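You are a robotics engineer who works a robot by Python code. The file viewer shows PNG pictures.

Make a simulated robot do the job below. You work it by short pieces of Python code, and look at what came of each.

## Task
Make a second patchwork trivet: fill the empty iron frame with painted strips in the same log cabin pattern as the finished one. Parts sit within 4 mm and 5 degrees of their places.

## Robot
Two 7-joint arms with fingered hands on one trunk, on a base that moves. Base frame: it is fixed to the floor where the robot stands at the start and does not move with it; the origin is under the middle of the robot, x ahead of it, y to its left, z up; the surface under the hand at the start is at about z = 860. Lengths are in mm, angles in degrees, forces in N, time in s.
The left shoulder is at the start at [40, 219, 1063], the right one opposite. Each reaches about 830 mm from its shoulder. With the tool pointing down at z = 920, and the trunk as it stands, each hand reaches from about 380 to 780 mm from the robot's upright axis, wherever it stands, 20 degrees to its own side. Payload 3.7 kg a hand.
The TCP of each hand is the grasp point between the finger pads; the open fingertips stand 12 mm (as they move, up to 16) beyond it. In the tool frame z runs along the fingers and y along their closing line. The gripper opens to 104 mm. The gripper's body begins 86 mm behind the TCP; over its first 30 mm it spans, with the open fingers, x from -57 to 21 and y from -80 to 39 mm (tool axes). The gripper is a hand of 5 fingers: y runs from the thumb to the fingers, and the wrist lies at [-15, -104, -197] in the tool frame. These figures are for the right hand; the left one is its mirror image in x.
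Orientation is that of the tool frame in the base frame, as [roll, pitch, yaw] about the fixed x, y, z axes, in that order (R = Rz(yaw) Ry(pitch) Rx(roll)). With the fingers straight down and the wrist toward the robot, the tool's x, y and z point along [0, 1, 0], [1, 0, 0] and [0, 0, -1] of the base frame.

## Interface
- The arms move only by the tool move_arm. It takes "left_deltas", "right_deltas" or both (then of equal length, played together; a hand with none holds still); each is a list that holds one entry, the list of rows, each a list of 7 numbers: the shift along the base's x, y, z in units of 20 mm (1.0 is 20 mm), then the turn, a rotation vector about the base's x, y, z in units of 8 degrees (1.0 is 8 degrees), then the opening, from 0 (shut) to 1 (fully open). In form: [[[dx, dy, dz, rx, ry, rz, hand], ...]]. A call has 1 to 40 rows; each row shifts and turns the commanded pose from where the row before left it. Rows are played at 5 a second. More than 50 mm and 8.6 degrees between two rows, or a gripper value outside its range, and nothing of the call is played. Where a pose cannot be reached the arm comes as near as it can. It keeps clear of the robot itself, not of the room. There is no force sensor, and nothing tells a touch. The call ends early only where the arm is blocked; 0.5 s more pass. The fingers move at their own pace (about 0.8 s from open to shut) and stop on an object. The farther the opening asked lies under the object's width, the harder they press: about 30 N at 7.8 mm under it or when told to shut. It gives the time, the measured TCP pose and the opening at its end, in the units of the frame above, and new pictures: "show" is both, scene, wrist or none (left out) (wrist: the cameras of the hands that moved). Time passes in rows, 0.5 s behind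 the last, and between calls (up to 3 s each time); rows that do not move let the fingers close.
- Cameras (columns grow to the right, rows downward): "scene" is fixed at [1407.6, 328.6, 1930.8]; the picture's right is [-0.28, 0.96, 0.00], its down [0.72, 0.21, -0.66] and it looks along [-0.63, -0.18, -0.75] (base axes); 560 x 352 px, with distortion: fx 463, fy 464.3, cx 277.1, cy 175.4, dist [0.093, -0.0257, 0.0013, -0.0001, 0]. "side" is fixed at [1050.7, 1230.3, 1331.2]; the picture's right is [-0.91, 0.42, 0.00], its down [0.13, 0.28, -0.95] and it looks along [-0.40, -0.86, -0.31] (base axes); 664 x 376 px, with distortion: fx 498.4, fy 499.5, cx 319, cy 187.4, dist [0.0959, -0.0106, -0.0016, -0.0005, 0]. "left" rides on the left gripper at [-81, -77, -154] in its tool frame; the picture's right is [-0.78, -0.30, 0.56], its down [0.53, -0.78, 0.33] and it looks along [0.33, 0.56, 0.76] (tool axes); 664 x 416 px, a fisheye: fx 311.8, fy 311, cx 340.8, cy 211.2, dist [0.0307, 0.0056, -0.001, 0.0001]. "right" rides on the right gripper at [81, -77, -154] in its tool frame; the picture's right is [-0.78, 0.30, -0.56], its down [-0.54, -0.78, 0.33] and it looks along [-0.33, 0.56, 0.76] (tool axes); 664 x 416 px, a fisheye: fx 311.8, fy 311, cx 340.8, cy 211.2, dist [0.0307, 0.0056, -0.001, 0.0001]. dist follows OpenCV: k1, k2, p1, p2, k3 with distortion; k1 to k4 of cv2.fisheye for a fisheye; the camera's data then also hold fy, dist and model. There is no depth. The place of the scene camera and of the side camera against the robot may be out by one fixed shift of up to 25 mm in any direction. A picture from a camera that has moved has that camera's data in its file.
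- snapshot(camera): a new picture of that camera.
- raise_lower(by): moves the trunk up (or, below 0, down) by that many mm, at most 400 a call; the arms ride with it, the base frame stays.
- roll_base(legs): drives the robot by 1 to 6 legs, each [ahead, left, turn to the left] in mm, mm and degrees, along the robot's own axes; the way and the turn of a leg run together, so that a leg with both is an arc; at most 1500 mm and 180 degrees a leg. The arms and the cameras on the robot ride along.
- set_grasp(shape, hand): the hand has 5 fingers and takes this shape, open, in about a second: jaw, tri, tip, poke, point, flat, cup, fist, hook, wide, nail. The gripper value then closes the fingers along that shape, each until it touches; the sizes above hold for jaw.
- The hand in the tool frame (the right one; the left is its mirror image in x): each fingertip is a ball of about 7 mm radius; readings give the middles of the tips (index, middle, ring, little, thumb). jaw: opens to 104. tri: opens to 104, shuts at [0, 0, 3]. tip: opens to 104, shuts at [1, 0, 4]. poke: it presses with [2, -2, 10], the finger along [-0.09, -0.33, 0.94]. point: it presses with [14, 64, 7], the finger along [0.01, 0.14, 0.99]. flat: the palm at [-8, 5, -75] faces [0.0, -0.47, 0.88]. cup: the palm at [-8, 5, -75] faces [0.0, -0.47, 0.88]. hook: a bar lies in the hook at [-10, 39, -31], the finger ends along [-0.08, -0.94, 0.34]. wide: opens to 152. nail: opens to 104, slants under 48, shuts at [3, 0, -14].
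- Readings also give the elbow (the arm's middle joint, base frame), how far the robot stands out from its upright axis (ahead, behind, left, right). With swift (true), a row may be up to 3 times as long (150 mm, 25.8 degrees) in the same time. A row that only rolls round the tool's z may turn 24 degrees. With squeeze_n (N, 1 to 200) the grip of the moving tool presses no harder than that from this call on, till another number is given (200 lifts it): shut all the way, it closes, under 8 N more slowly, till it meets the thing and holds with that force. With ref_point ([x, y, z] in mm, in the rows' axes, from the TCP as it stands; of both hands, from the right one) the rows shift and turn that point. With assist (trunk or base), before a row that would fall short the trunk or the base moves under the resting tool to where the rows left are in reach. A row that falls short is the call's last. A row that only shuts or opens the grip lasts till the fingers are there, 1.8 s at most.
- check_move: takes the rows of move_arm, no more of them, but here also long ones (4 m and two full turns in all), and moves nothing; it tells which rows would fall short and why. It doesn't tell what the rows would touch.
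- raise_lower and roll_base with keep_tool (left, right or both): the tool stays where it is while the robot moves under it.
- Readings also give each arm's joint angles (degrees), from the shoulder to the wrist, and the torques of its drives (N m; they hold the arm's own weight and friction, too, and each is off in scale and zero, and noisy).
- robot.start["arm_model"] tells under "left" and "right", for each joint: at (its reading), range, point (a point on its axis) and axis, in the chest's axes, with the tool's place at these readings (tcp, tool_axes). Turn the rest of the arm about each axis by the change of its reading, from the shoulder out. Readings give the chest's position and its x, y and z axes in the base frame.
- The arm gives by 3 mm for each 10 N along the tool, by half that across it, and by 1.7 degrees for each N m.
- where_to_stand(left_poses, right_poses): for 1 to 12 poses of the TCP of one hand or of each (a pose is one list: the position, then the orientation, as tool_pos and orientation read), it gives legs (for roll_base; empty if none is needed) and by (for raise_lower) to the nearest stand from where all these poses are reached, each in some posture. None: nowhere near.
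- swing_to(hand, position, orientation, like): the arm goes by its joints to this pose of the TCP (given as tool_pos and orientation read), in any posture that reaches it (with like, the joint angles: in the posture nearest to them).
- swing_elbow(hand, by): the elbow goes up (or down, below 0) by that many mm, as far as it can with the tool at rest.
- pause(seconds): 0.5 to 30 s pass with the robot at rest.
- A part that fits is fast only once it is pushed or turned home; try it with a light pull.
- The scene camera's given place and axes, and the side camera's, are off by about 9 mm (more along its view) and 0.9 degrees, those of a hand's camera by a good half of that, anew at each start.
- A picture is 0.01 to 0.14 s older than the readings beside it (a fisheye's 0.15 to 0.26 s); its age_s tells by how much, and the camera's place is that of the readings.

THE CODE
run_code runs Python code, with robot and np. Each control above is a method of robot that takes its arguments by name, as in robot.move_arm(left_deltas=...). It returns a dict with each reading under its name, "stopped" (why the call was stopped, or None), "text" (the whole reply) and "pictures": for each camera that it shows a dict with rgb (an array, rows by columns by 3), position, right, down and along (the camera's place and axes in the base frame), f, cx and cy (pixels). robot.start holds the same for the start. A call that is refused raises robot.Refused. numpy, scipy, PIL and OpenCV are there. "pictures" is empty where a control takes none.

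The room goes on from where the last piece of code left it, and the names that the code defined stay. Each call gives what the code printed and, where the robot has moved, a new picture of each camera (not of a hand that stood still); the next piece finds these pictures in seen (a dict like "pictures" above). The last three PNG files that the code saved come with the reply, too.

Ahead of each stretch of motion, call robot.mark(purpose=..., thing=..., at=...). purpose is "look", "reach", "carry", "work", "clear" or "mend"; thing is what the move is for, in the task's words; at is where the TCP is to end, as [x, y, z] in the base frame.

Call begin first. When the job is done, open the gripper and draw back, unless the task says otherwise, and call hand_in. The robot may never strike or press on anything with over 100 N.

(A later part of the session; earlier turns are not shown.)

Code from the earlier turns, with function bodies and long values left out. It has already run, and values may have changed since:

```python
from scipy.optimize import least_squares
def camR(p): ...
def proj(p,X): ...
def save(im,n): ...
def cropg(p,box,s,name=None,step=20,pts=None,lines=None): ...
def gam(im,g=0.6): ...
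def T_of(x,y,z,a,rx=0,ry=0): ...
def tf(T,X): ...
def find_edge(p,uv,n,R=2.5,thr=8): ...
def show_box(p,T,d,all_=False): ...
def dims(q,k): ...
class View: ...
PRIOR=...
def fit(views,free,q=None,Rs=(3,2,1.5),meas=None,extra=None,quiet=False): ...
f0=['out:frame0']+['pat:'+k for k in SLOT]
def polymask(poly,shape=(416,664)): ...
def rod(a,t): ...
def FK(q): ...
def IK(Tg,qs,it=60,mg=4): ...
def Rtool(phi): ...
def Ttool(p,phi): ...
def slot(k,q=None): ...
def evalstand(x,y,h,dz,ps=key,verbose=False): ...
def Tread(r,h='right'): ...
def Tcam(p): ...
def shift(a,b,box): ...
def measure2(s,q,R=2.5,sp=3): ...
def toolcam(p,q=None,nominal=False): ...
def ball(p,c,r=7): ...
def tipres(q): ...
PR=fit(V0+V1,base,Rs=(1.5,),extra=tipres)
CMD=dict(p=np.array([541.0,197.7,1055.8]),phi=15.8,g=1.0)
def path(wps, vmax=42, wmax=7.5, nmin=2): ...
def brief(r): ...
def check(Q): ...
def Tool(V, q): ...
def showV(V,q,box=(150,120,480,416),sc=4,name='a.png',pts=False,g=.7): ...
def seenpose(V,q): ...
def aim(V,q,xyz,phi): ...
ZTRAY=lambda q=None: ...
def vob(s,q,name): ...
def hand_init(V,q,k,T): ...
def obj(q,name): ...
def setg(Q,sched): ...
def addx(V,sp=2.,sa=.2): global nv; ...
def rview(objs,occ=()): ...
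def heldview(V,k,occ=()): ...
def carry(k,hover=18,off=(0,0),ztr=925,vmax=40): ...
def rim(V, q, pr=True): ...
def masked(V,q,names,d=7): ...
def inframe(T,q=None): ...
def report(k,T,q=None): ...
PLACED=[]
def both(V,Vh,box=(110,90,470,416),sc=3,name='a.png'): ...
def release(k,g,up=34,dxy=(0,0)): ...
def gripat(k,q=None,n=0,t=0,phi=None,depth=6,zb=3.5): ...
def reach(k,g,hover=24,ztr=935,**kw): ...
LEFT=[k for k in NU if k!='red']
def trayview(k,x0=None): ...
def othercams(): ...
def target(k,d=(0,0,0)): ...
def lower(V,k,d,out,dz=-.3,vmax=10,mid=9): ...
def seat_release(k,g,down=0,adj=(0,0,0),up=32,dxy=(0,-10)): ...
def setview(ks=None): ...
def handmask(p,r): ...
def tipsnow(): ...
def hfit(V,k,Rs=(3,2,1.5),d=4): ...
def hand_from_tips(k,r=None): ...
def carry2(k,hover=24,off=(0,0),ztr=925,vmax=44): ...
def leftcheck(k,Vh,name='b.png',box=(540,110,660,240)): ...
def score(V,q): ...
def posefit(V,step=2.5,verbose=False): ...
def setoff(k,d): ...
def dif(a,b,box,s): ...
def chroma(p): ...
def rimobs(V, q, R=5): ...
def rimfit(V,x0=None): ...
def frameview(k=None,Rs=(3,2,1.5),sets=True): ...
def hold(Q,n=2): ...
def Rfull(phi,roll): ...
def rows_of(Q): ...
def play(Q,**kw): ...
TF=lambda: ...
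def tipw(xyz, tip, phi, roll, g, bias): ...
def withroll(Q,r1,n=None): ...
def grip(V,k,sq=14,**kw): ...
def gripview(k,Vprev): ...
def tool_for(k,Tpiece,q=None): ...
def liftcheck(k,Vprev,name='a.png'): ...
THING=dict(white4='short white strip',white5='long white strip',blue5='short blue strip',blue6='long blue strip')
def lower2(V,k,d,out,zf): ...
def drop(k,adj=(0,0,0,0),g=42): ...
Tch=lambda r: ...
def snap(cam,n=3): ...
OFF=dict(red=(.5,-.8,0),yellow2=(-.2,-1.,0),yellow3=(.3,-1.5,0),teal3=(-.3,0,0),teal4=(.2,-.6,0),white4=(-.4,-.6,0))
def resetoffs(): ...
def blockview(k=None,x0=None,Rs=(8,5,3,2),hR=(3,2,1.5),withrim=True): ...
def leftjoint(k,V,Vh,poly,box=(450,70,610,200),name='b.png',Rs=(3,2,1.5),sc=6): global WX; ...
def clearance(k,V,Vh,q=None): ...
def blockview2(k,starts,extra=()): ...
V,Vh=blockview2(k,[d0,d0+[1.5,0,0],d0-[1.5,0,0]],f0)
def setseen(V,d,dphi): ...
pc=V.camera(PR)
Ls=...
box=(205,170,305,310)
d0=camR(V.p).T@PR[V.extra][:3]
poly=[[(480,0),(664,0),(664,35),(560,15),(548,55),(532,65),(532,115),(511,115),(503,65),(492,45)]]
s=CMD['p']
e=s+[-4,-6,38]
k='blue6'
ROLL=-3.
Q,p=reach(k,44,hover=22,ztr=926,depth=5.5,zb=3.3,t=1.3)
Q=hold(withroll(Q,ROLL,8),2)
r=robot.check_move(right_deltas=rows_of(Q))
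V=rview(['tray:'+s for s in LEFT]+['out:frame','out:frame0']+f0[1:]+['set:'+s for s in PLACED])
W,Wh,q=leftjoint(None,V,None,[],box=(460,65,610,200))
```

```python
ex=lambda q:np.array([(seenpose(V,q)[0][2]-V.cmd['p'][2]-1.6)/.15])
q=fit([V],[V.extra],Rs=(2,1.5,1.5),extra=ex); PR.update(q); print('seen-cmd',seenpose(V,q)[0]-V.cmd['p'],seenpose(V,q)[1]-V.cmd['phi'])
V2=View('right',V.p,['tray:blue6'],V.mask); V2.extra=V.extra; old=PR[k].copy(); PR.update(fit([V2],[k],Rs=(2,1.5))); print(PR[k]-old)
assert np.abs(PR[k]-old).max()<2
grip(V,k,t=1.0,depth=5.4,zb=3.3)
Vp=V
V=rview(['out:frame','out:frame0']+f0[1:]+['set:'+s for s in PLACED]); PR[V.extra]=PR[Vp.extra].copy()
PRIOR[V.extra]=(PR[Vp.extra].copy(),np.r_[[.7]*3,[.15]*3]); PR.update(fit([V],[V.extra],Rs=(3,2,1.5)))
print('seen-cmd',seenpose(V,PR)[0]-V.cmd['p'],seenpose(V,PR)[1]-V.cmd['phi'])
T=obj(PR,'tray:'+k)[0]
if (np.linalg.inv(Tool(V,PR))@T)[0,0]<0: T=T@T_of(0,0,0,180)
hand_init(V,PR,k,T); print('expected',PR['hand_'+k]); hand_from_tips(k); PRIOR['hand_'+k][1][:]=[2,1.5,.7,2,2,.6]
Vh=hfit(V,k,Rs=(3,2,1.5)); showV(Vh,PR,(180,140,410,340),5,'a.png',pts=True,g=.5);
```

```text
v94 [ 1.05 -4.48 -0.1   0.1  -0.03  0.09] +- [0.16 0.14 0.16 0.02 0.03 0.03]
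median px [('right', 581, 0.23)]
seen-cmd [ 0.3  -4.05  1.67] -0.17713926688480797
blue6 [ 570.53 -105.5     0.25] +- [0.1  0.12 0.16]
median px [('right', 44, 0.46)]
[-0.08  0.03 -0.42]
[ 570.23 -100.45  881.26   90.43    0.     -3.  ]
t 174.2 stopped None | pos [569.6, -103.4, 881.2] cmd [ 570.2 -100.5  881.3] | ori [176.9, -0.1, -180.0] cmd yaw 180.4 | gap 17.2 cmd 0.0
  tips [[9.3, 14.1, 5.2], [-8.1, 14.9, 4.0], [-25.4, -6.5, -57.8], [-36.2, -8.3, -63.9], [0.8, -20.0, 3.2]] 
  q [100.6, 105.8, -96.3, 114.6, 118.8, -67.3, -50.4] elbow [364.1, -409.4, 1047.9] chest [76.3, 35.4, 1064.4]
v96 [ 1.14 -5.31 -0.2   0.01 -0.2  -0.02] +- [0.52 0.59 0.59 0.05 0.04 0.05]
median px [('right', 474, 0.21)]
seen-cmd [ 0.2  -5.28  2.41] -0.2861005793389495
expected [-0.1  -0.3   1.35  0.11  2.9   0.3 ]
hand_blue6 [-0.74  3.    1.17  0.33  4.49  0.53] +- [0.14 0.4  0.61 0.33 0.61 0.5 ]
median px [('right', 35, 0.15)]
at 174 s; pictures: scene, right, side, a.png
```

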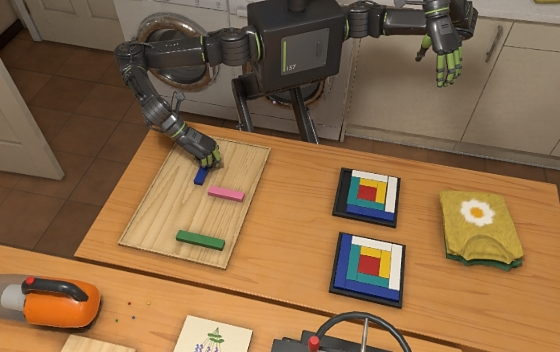

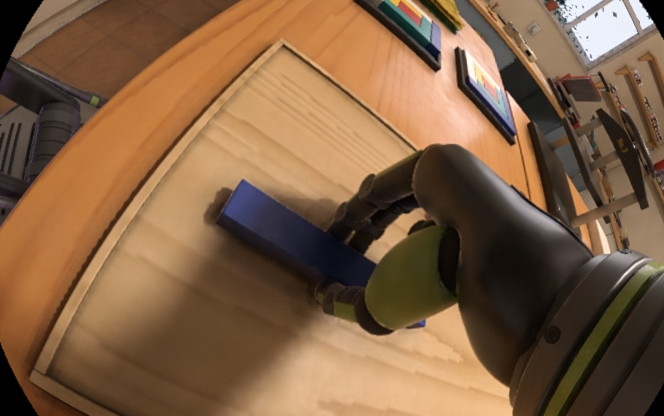

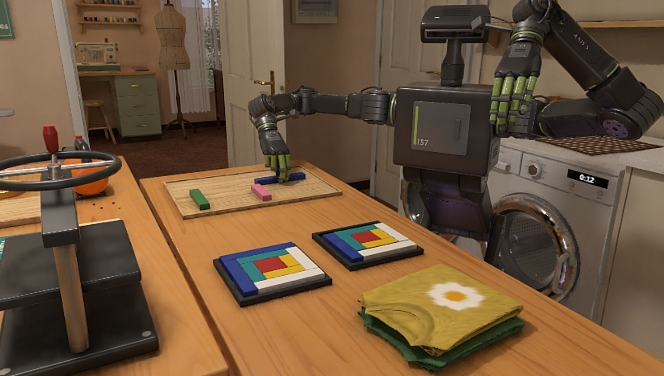

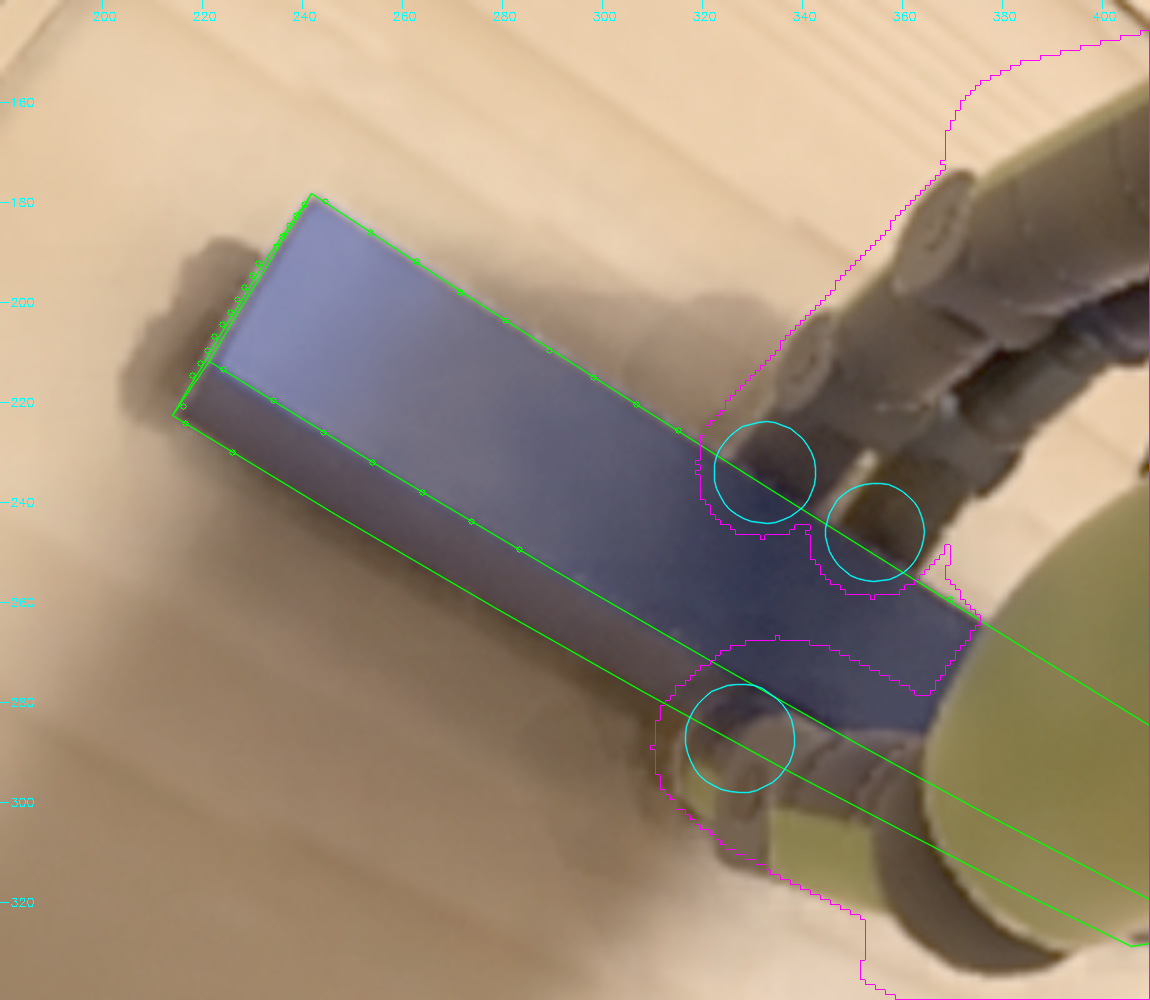

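```python
V,Vh=liftcheck(k,V)
pc=V.camera(PR); pc['rgb']=gam(pc['rgb'],.5); Ls=show_box(pc,*Vh.ob(PR,'hand:'+k))
save(cropg(pc,(180,150,450,345),4,step=10,lines=Ls),'a.png')
save(np.hstack([cropg(pc,(390,300,440,345),12,step=5),cropg(pc,(390,300,440,345),12,step=5,lines=Ls)]),'b.png')
save(np.hstack([cropg(pc,(200,170,260,235),12,step=5),cropg(pc,(200,170,260,235),12,step=5,lines=Ls)]),'c.png')
```

```text
t 175.7 stopped None | pos [570.7, -104.2, 898.9] cmd [ 570.2 -100.5  897.3] | ori [176.9, 0.0, -180.0] cmd yaw 180.4 | gap 16.4 cmd 0.0
  tips [[9.3, 14.1, 5.2], [-9.1, 15.3, 4.4], [-25.0, -4.3, -66.8], [-37.5, -5.4, -69.7], [0.8, -20.0, 3.2]] 
  q [101.2, 105.5, -93.8, 114.5, 119.4, -69.7, -48.7] elbow [363.9, -409.9, 1047.8] chest [76.4, 35.4, 1064.4]
hand_blue6 [-0.75  2.42  1.35  2.19  3.97  1.65] +- [0.25 0.42 0.77 0.5  0.97 0.89]
median px [('right', 34, 0.2)]
change [-0.01 -0.58  0.18  1.86 -0.51  1.12]
at 176 s; pictures: scene, right, side, a.png, b.png, c.png
```

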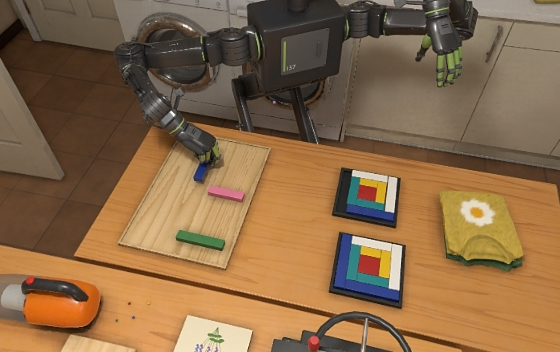

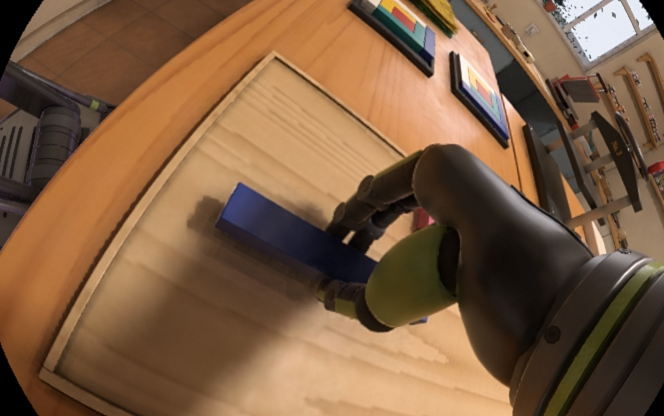

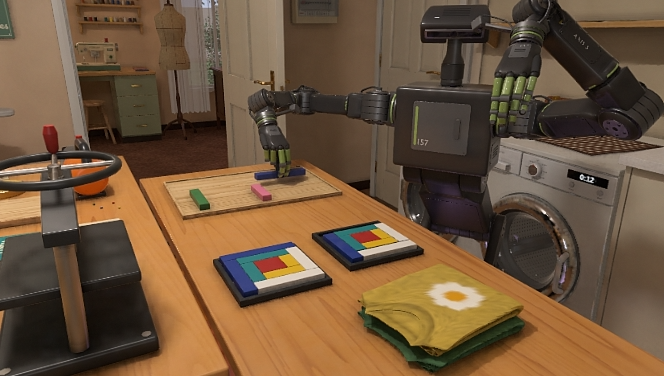

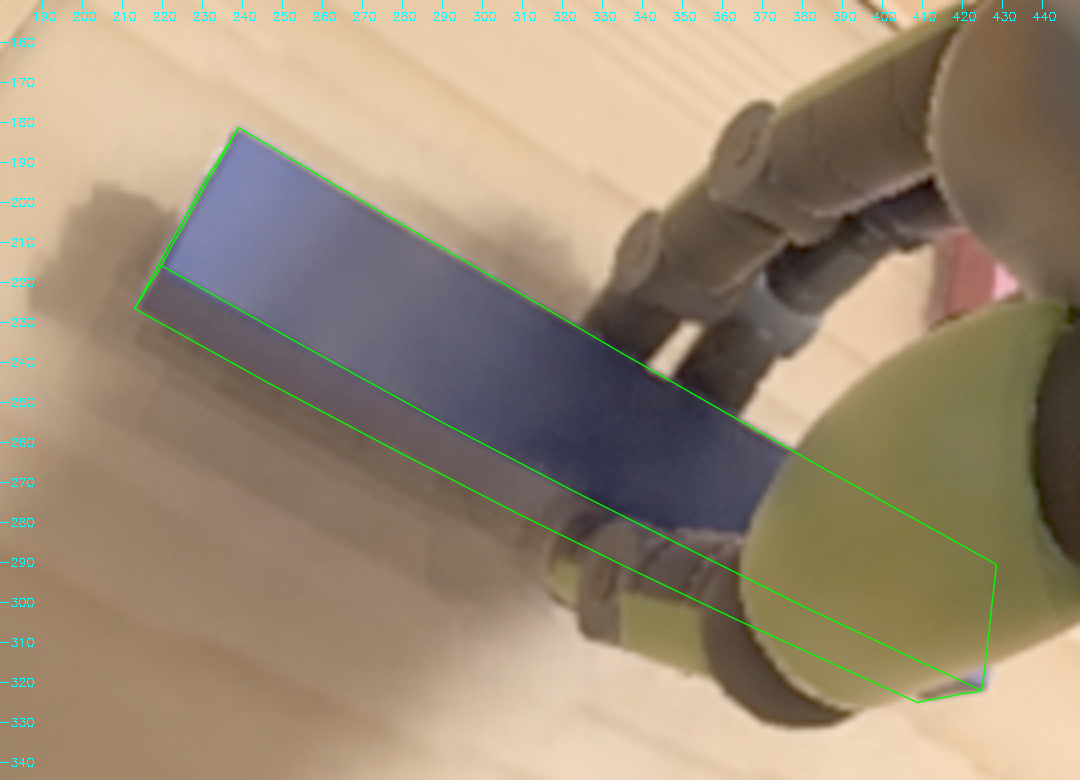

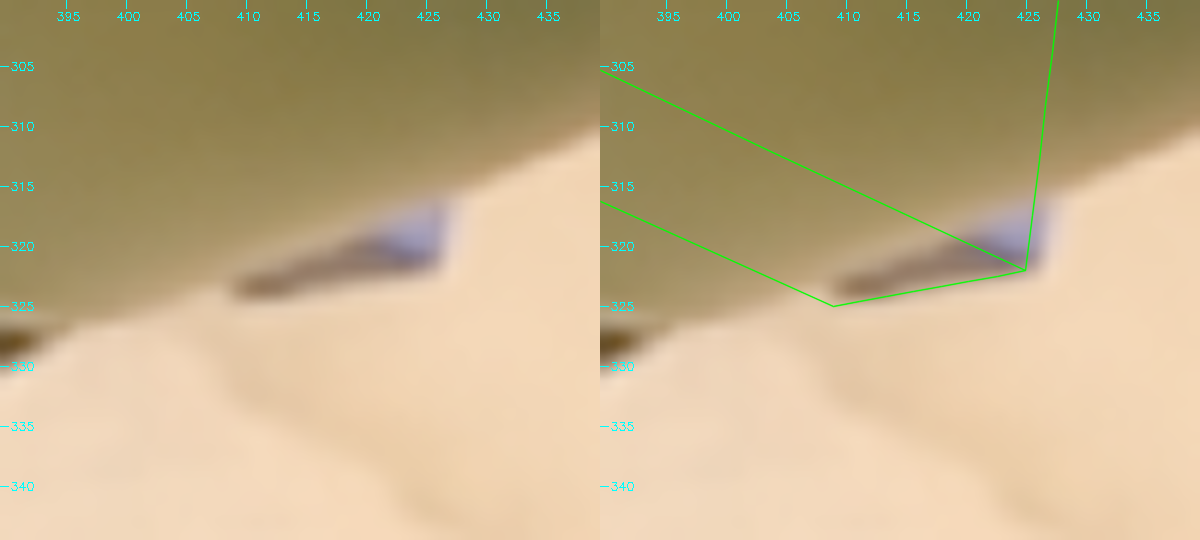

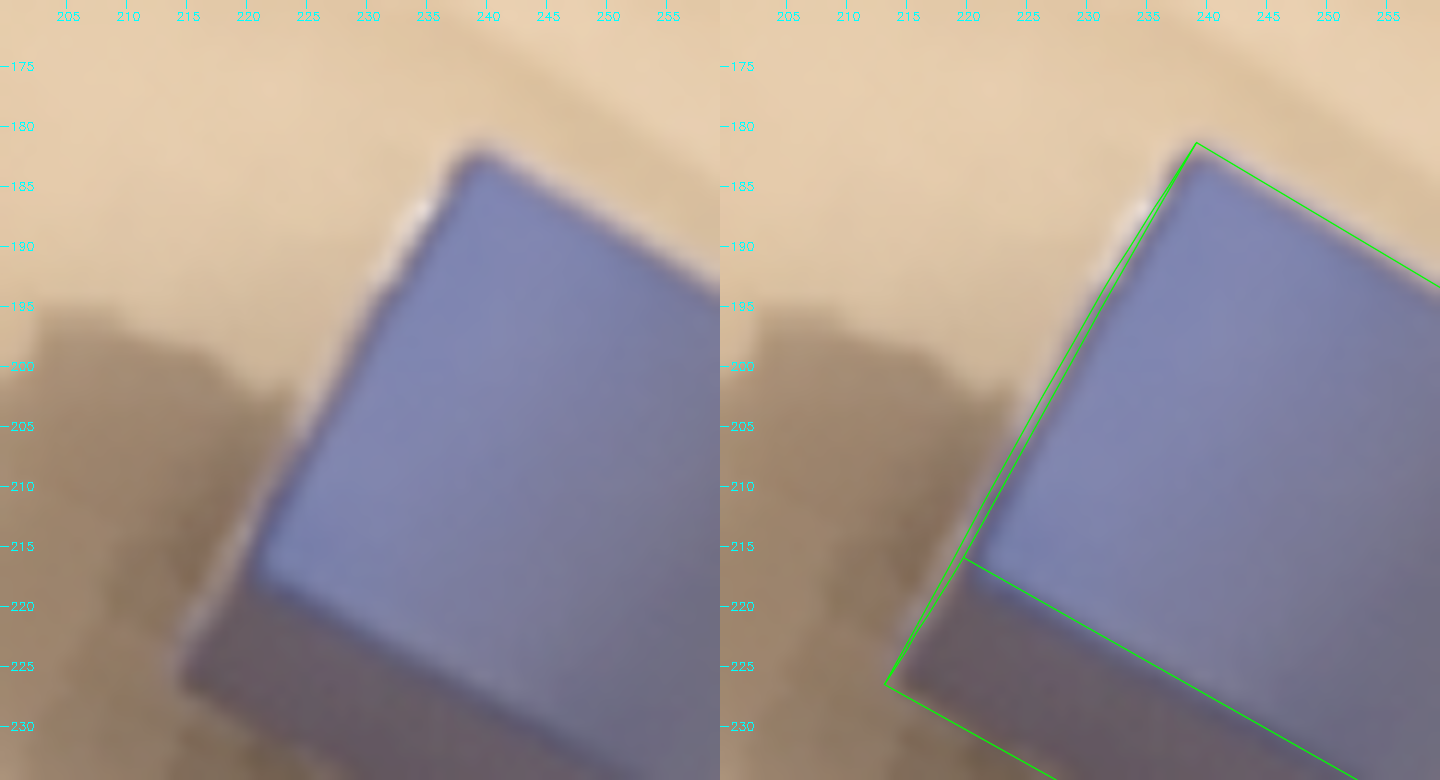

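```python
def cornerres(q,Vh,pts):
    T,d=Vh.ob(q,'hand:'+k); pc=Vh.camera(q)
    return np.concatenate([(proj(pc,tf(T,np.array([u])*d))[0]-np.array(m))/.45 for u,m in pts])
CP=[((.5,-.5,0),(239,181.3)),((.5,.5,0),(220,216.7)),((.5,.5,-1),(213.7,226.8)),((-.5,.5,0),(426.5,322.3)),((-.5,.5,-1),(408.5,324.8))]
print(cornerres(PR,Vh,CP).round(1))
PRIOR['hand_'+k][1][:]=[2,1.5,1.5,2,3,1.5]
PR.update(fit([Vh],['hand_'+k],Rs=(1.5,1.5),extra=lambda q:cornerres(q,Vh,CP))); print(cornerres(PR,Vh,CP).round(1))
LEFT.remove(k); ROLL=-15.; BIAS=np.array([1.2,4.8,0])
Q,p=carry2(k,hover=25,off=(0,-6),ztr=924,vmax=42); Q=hold(withroll(Q,ROLL),2); print(Q.round(1)[[0,1,2,-6,-5,-4,-3]],len(Q))
p2,phi2=tool_for(k,slot(k))
r=robot.check_move(right_deltas=rows_of(np.vstack([Q,[*(p2+BIAS+[0,-3,9]),phi2,0,ROLL-2]]))); print(r['text'])
assert 'every row is in reach' in r['text']
play(Q)
R_=snap('right'); L=snap('left'); save(cropg({**L,'rgb':gam(L['rgb'],.7)},(430,0,664,210),5,step=10),'b.png')
```

```text
[ 0.5  0.1 -0.4 -1.6 -1.  -0.5 -3.4 -0.5  1.   0.5]
hand_blue6 [-0.82  2.69  2.02  2.39  3.93  1.46] +- [0.1  0.23 0.43 0.19 0.66 0.38]
median px [('right', 34, 0.18)]
[ 0.7  0.2 -0.2 -0.7 -1.   0.3 -2.2 -0.5  2.   0.5]
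[[570.  -93.  902.2  90.4   0.   -3.9]
 [569.3 -69.4 914.6  90.4   0.   -4.8]
 [568.1 -30.9 920.4  90.3   0.   -5.8]
 [559.5 243.  920.   89.4   0.  -12.2]
 [558.3 282.  916.5  89.3   0.  -13.2]
 [557.5 307.7 909.2  89.3   0.  -14.1]
 [557.2 316.  906.1  89.3   0.  -15. ]] 15
every row is in reach
right fingertips at the last pose, as now bent (base frame): [[549.0, 331.0, 890.0], [567.0, 331.0, 891.0], [582.0, 292.0, 953.0], [594.0, 290.0, 956.0], [557.0, 297.0, 882.0]]
t 179.4 stopped None | pos [557.2, 312.4, 907.2] cmd [557.2 316.  906.1] | ori [165.1, -0.2, 178.9] cmd yaw 179.3 | gap 16.1 cmd 0.0
  tips [[9.3, 14.1, 5.2], [-9.1, 15.3, 4.4], [-25.0, -4.3, -66.8], [-37.5, -5.4, -69.7], [1.4, -20.9, 3.2]] 
  q [96.1, 41.7, -97.2, 97.0, 91.8, -34.5, 3.1] elbow [553.4, -130.5, 1085.8] chest [76.0, 36.8, 1064.8]
at 179 s; pictures: scene, right, side, b.png
```

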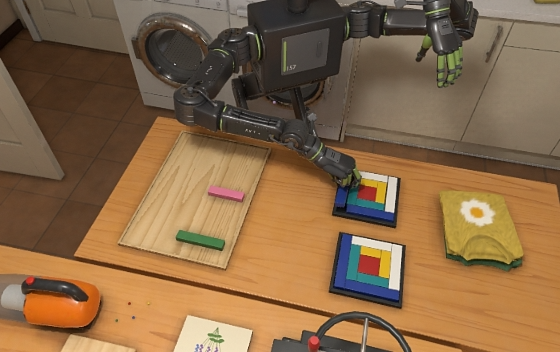

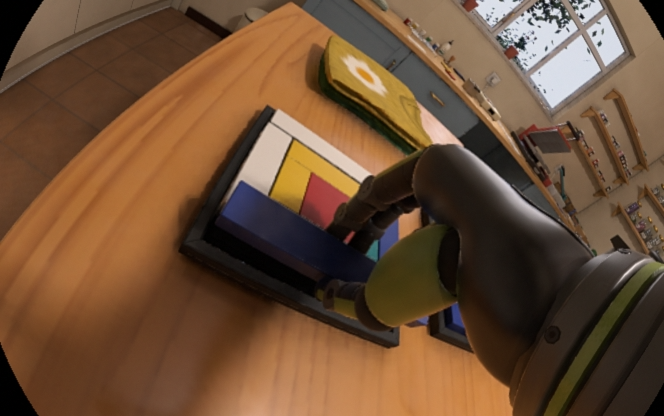

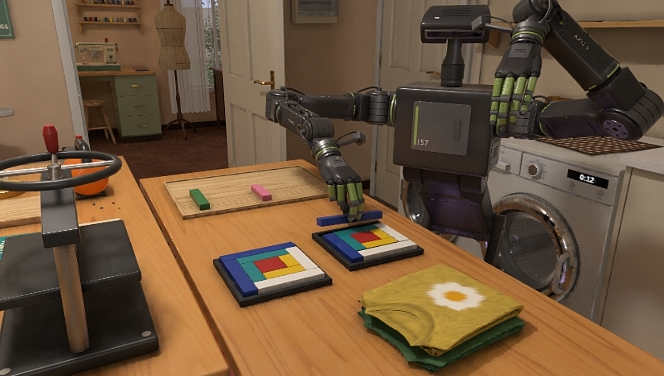

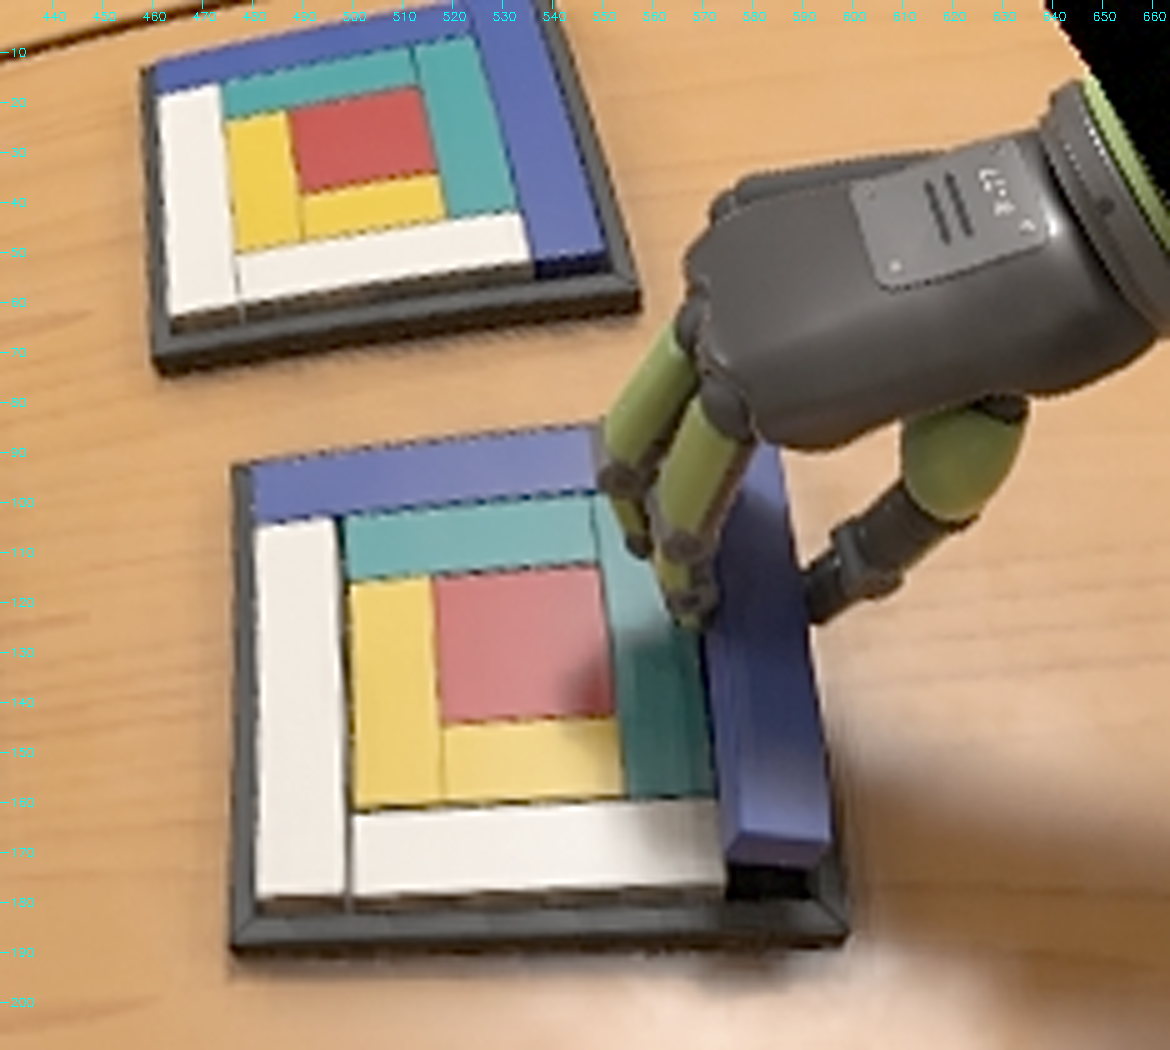

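```python
h0=PR['hand_'+k].copy(); PRIOR['hand_'+k]=(h0.copy(),np.array([.7,.7,.7,1,1.5,1.]))
V,Vh=blockview2(k,[(0,0,0),(-3,3,0),(-3,0,0),(0,3,0),(-4,4,-1)],['out:frame0']); both(V,Vh,(160,90,480,370),4)
poly=[[(664,0),(630,15),(570,30),(548,85),(547,100),(556,113),(562,126),(574,127),(577,100),(584,92),(598,92),(592,110),(590,126),(600,126),(630,103),(664,70)]]
W,Wh,q=leftjoint(k,V,Vh,poly,box=(465,70,615,200)); clearance(k,V,Vh); clearance(k,V,Vh,q); print(h0)
pc=V.camera(q); pc['rgb']=gam(pc['rgb'],.45); Ls=show_box(pc,*Vh.ob(q,'hand:'+k))+show_box(pc,*obj(q,'in:frame'),True)+show_box(pc,*obj(q,'out:frame'))+show_box(pc,*obj(q,'set:white4'))
save(np.vstack([np.hstack([cropg(pc,b,8,step=10),cropg(pc,b,8,step=10,lines=Ls)]) for b in [(175,170,275,275),(350,300,450,355)]]),'c.png')
```

```text
(0, 0, 0) 145 [-0.22 -1.21 -0.15] -0.5 [-0.03  0.05  0.08]
(-3, 3, 0) 145 [-0.2  -1.43  0.01] -0.45 [0.01 0.01 0.06]
(-3, 0, 0) 144 [-0.18 -1.69  0.15] -0.41 [ 0.06 -0.02  0.05]
(0, 3, 0) 145 [-0.18 -1.7   0.16] -0.41 [ 0.05 -0.01  0.05]
(-4, 4, -1) 144 [-0.19 -1.59  0.09] -0.42 [ 0.04 -0.    0.06]
hand_blue6 [-0.47  2.58  1.6   1.1   3.9   1.6 ] +- [0.17 0.31 0.56 0.35 0.61 0.61]
median px [('right', 44, 0.21)]
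  blue6    off dx dy dz dyaw rx ry [  0.56  -2.43  24.64  -2.12 -11.05   1.57]
left [-1.29 -0.94  2.82 -0.1   0.08  0.06] 0.31 467
v98 [ 0.31 -3.98  2.64  0.08 -0.37 -0.1 ] +- [0.56 0.51 0.39 0.11 0.12 0.07]
v99 [-1.14 -0.81  2.56 -0.08  0.04  0.08] +- [1.05 0.59 0.82 0.07 0.15 0.08]
hand_blue6 [-0.54  2.79  1.95  1.18  3.86  1.32] +- [0.1  0.22 0.41 0.17 0.54 0.3 ]
median px [('right', 253, 0.34), ('right', 43, 0.23), ('left', 467, 0.31), ('left', 46, 0.18)]
  blue6    off dx dy dz dyaw rx ry [  0.7   -4.38  26.58  -1.64 -10.89   1.17]
seen-cmd [-0.09 -3.09  1.66] -0.16
bottom corners [[78.2, -54.4, 13.4], [77.4, -78.8, 8.6], [-75.2, -48.7, 9.2], [-76.0, -73.1, 4.4]]
tips (z of ball bottom) [[-8.3, -48.5, 15.6], [10.1, -48.4, 16.6], [-2.1, -83.1, 8.5]]
bottom corners [[78.2, -55.7, 14.8], [77.6, -80.1, 10.1], [-75.3, -51.3, 11.6], [-75.9, -75.7, 6.9]]
tips (z of ball bottom) [[-8.4, -50.2, 17.2], [10.1, -50.0, 18.2], [-2.0, -84.8, 10.2]]
[-0.82  2.69  2.02  2.39  3.93  1.46]
at 179 s; pictures: a.png, b.png, c.png
```

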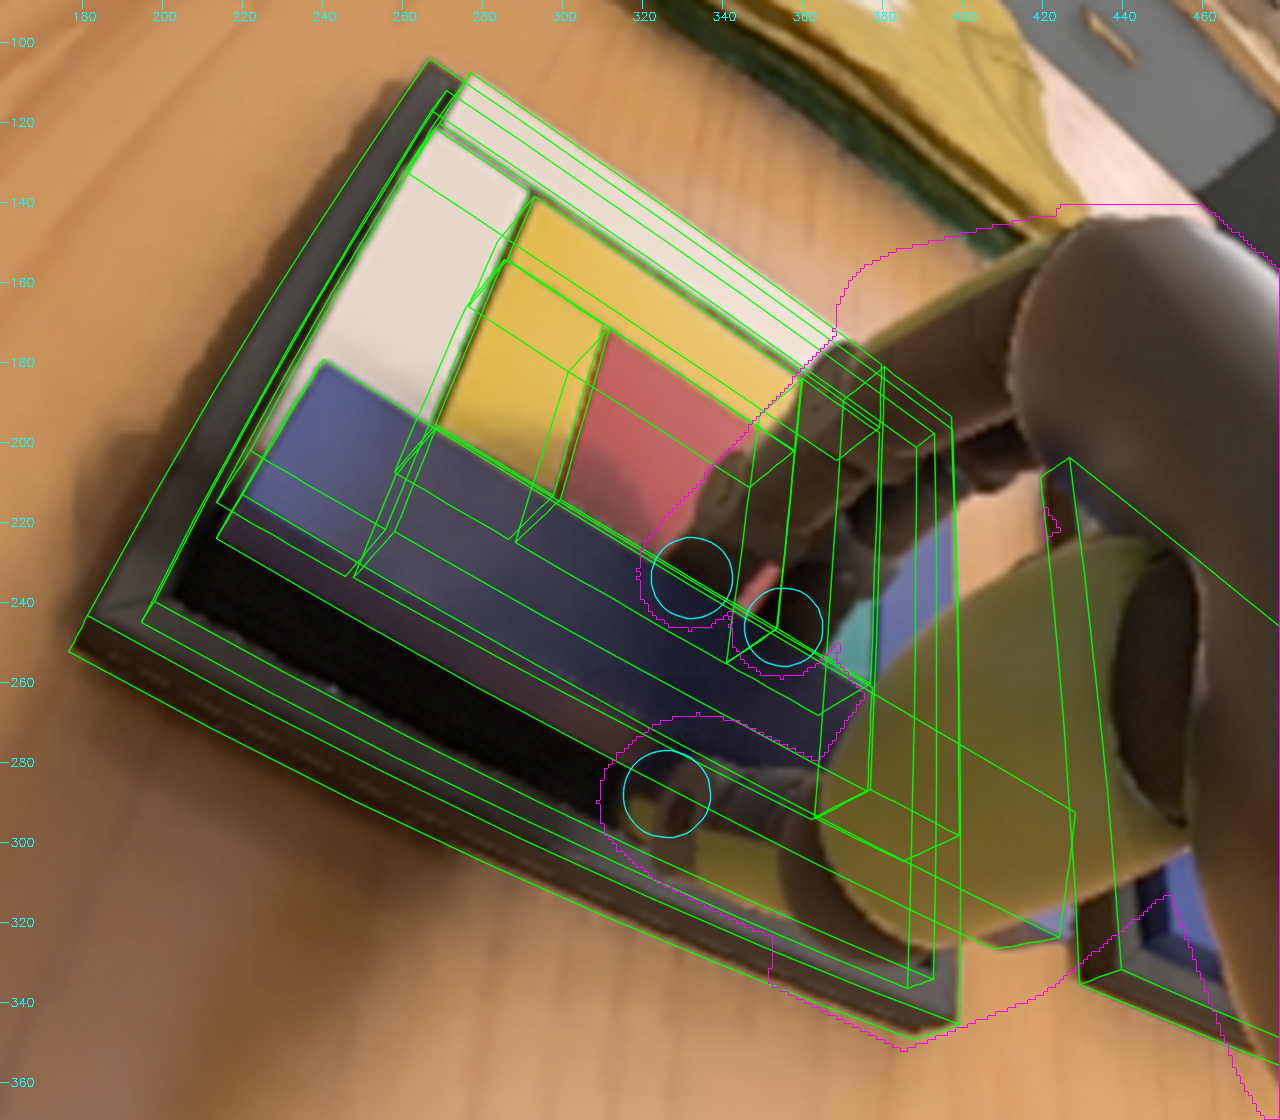

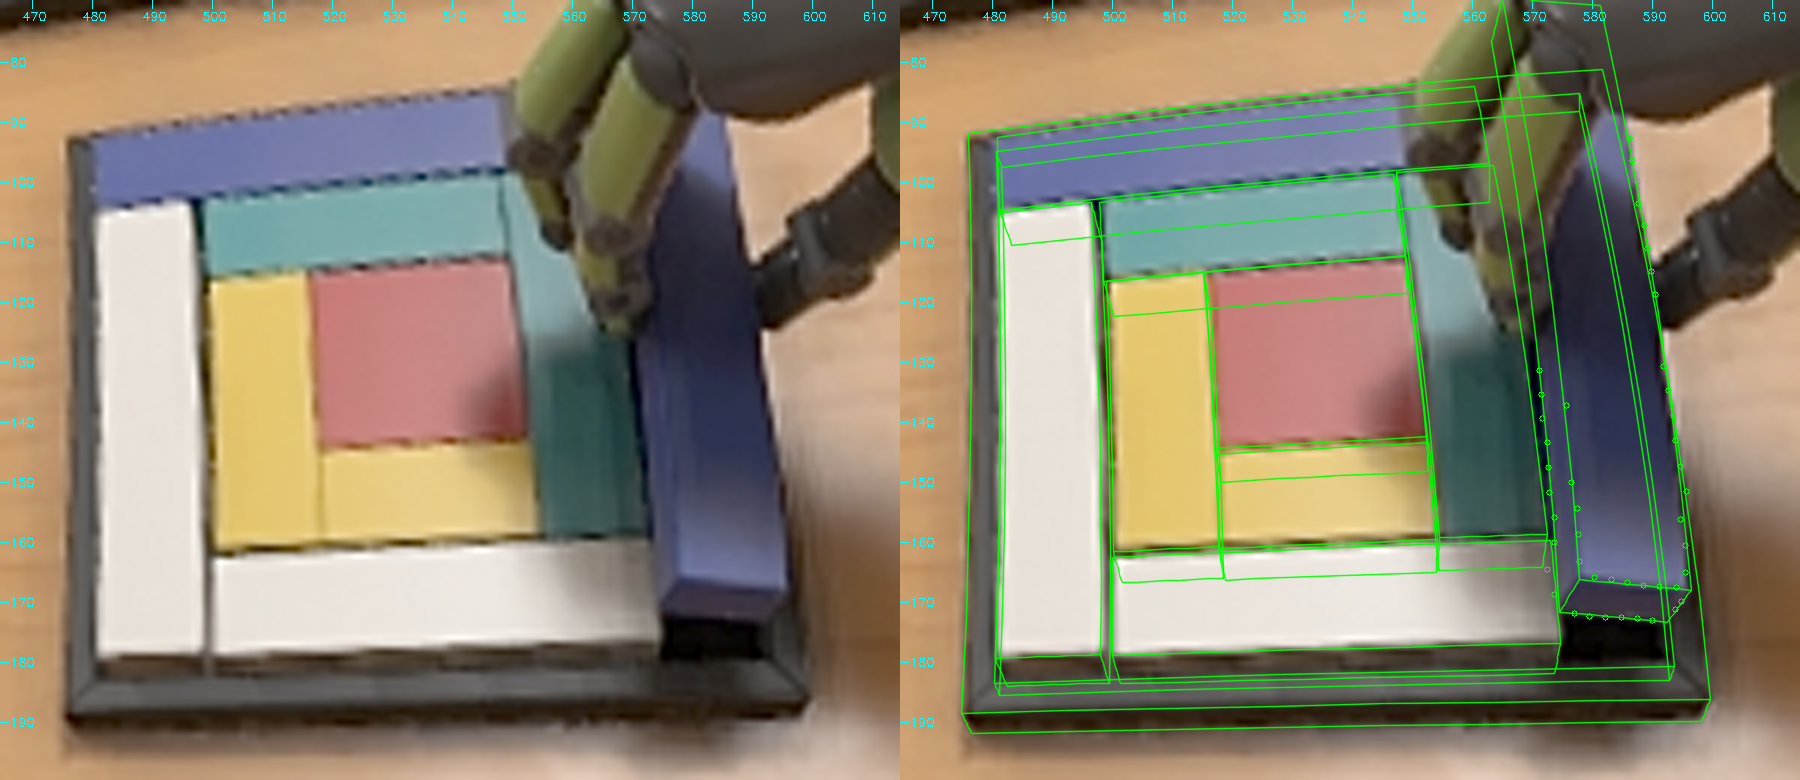

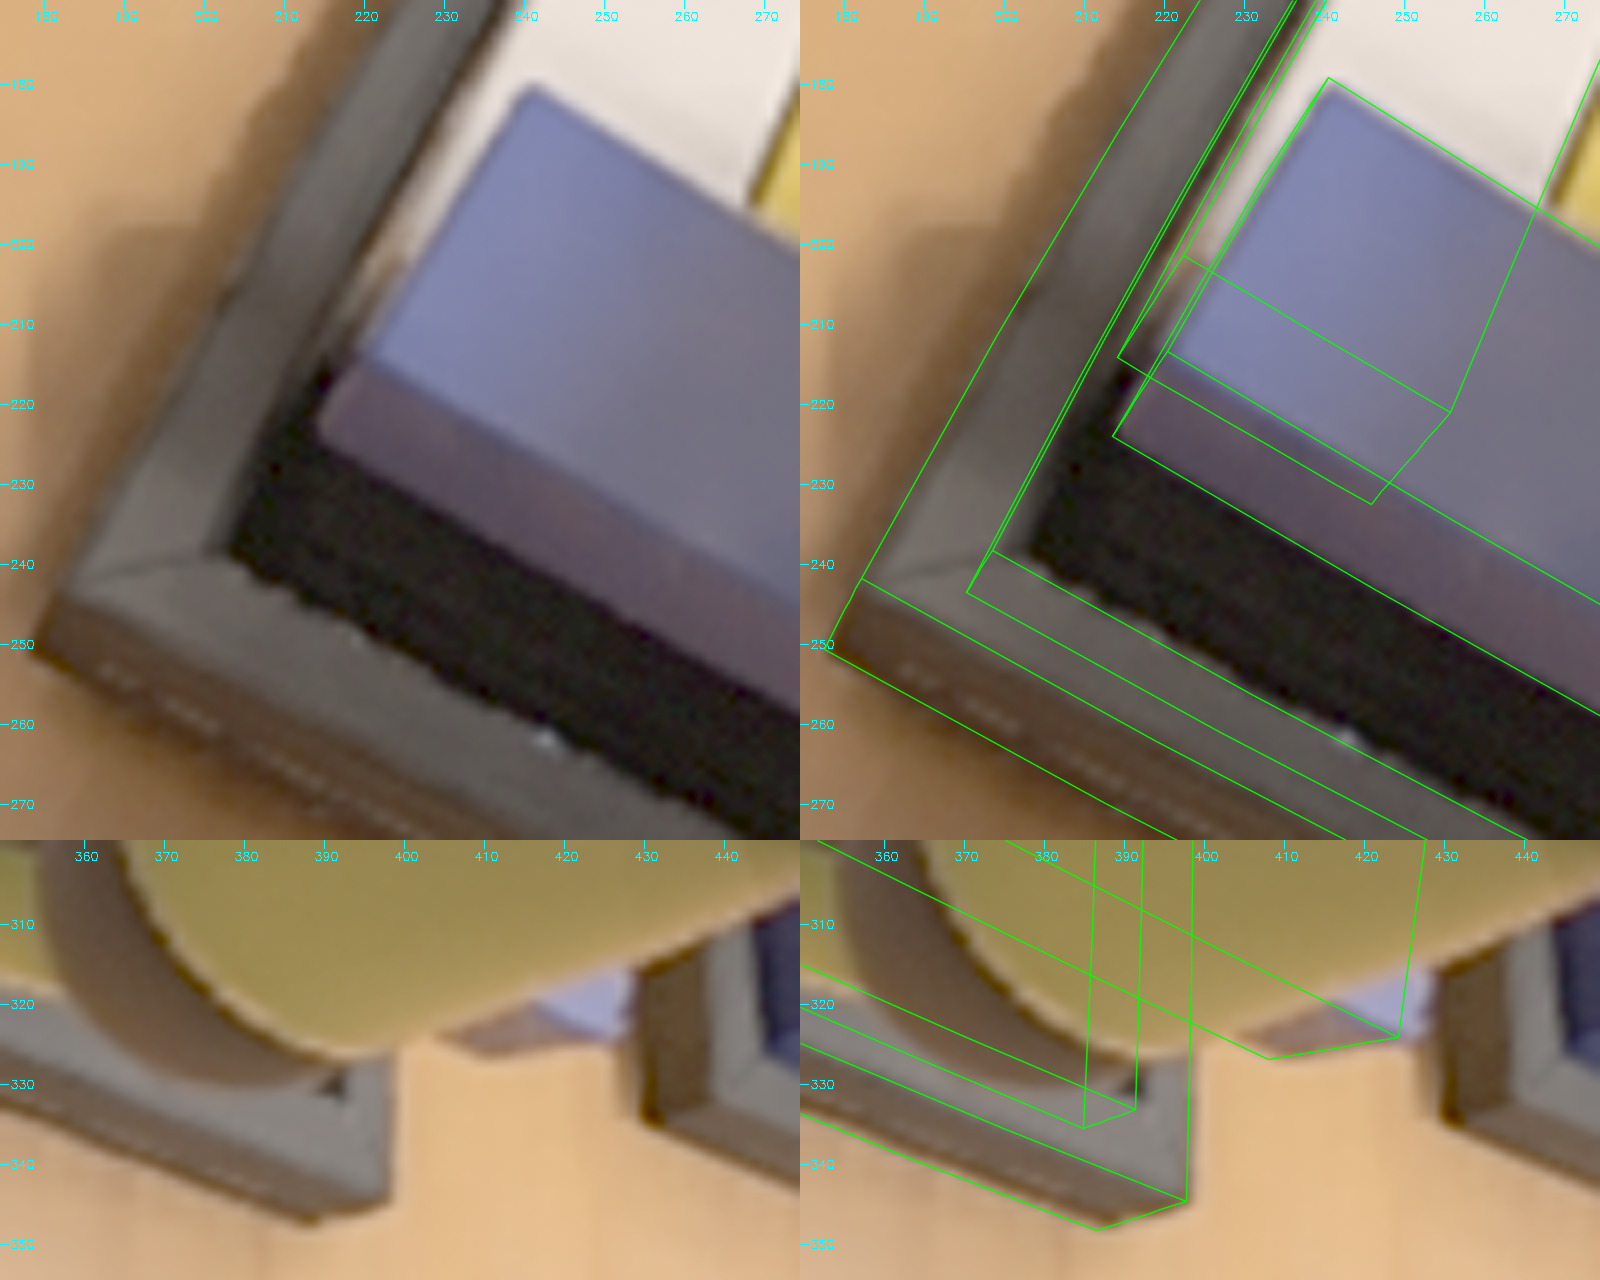

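```python
def ptres(q,Vx,name,pts,s=.45):
    T,d=Vx.ob(q,name); pc=Vx.camera(q)
    return np.concatenate([(proj(pc,tf(T,np.array([u])*d))[0]-np.array(m))/s for u,m in pts])
CP=[((.5,-.5,0),(240.8,179.5)),((.5,.5,0),(220.7,213.7)),((.5,.5,-1),(213.5,224.2)),((-.5,.5,0),(427,324.6)),((-.5,.5,-1),(410,326.8))]
FP=[((-.5,-.5,0),(183,242.5)),((-.5,-.5,-1),(178,251.3)),((.5,-.5,0),(398.5,344.3)),((.5,-.5,-1),(388,347.8))]
IP=[((-.5,-.5,0),(200,238.5)),((.5,-.5,0),(392.5,332.3))]
ex=lambda q:np.r_[ptres(q,Vh,'hand:'+k,CP),ptres(q,V,'out:frame',FP,.6),ptres(q,V,'in:frame',IP,.7)]
PRIOR['hand_'+k]=(h0.copy(),np.array([1,1,1.2,1.5,1.5,1.5]))
qa=fit([V,Vh],[V.extra,'hand_'+k],q=q,Rs=(1.5,1.5),extra=ex); report(k,Vh.ob(qa,'hand:'+k)[0],qa); print(seenpose(V,qa)[0]-V.cmd['p'],ex(qa).round(1)); clearance(k,V,Vh,qa)
qb=fit([V,Vh,W,Wh],[V.extra,W.extra,'hand_'+k],q=q,Rs=(1.5,1.5),extra=ex,meas=[V,Vh,Wh]); report(k,Vh.ob(qb,'hand:'+k)[0],qb); print(seenpose(V,qb)[0]-V.cmd['p'],ex(qb).round(1)); clearance(k,V,Vh,qb)
S=snap('side'); save(cropg({**S,'rgb':gam(S['rgb'],.7)},(300,190,420,275),10,step=10),'a.png')
S=snap('scene'); save(cropg({**S,'rgb':gam(S['rgb'],.7)},(315,150,415,235),10,step=10),'b.png')
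```

```text
v98 [-0.81 -3.9   2.76  0.11 -0.18 -0.02] +- [0.53 0.43 0.28 0.09 0.12 0.05]
hand_blue6 [-0.44  3.03  3.1   1.16  4.22  1.96] +- [0.1  0.21 0.4  0.18 0.52 0.35]
median px [('right', 236, 0.31), ('right', 43, 0.26)]
  blue6    off dx dy dz dyaw rx ry [  0.18  -4.84  27.21  -1.94 -10.68   1.85]
[-0.49 -3.03  1.26] [-0.9 -0.4 -1.1 -0.6  0.2  0.5 -1.5 -0.8  0.2  1.  -0.5 -0.6  0.1 -0.3  0.1  0.6 -1.2  0.9 -1.3  0.2 -0.5  1.3]
bottom corners [[77.8, -56.6, 16.3], [77.2, -81.1, 11.6], [-75.6, -51.4, 11.3], [-76.3, -75.9, 6.7]]
tips (z of ball bottom) [[-8.7, -50.1, 16.9], [9.7, -50.0, 17.8], [-2.4, -84.7, 9.8]]
v98 [-0.31 -3.74  3.04  0.15 -0.29  0.01] +- [0.51 0.41 0.25 0.09 0.11 0.05]
v99 [-1.07 -0.97  1.94 -0.1  -0.02  0.12] +- [1.06 0.59 0.81 0.07 0.15 0.08]
hand_blue6 [-0.51  2.98  3.12  1.23  3.97  1.86] +- [0.09 0.14 0.25 0.12 0.47 0.2 ]
median px [('right', 240, 0.3), ('right', 43, 0.27), ('left', 467, 0.32), ('left', 44, 0.2)]
  blue6    off dx dy dz dyaw rx ry [  0.49  -4.61  27.12  -1.78 -10.91   1.67]
[-0.26 -2.84  1.13] [-0.6 -0.5 -0.8 -0.4  0.5  0.5 -1.6 -1.1  0.1  0.5 -1.1 -0.7 -0.5 -0.3  0.2  0.9 -1.1  1.2 -1.8  0.2 -0.4  1.5]
bottom corners [[78.1, -56.1, 16.0], [77.4, -80.5, 11.3], [-75.4, -51.3, 11.5], [-76.0, -75.8, 6.8]]
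tips (z of ball bottom) [[-8.5, -49.9, 16.7], [9.9, -49.8, 17.7], [-2.2, -84.6, 9.6]]
at 179 s; pictures: a.png, b.png
```

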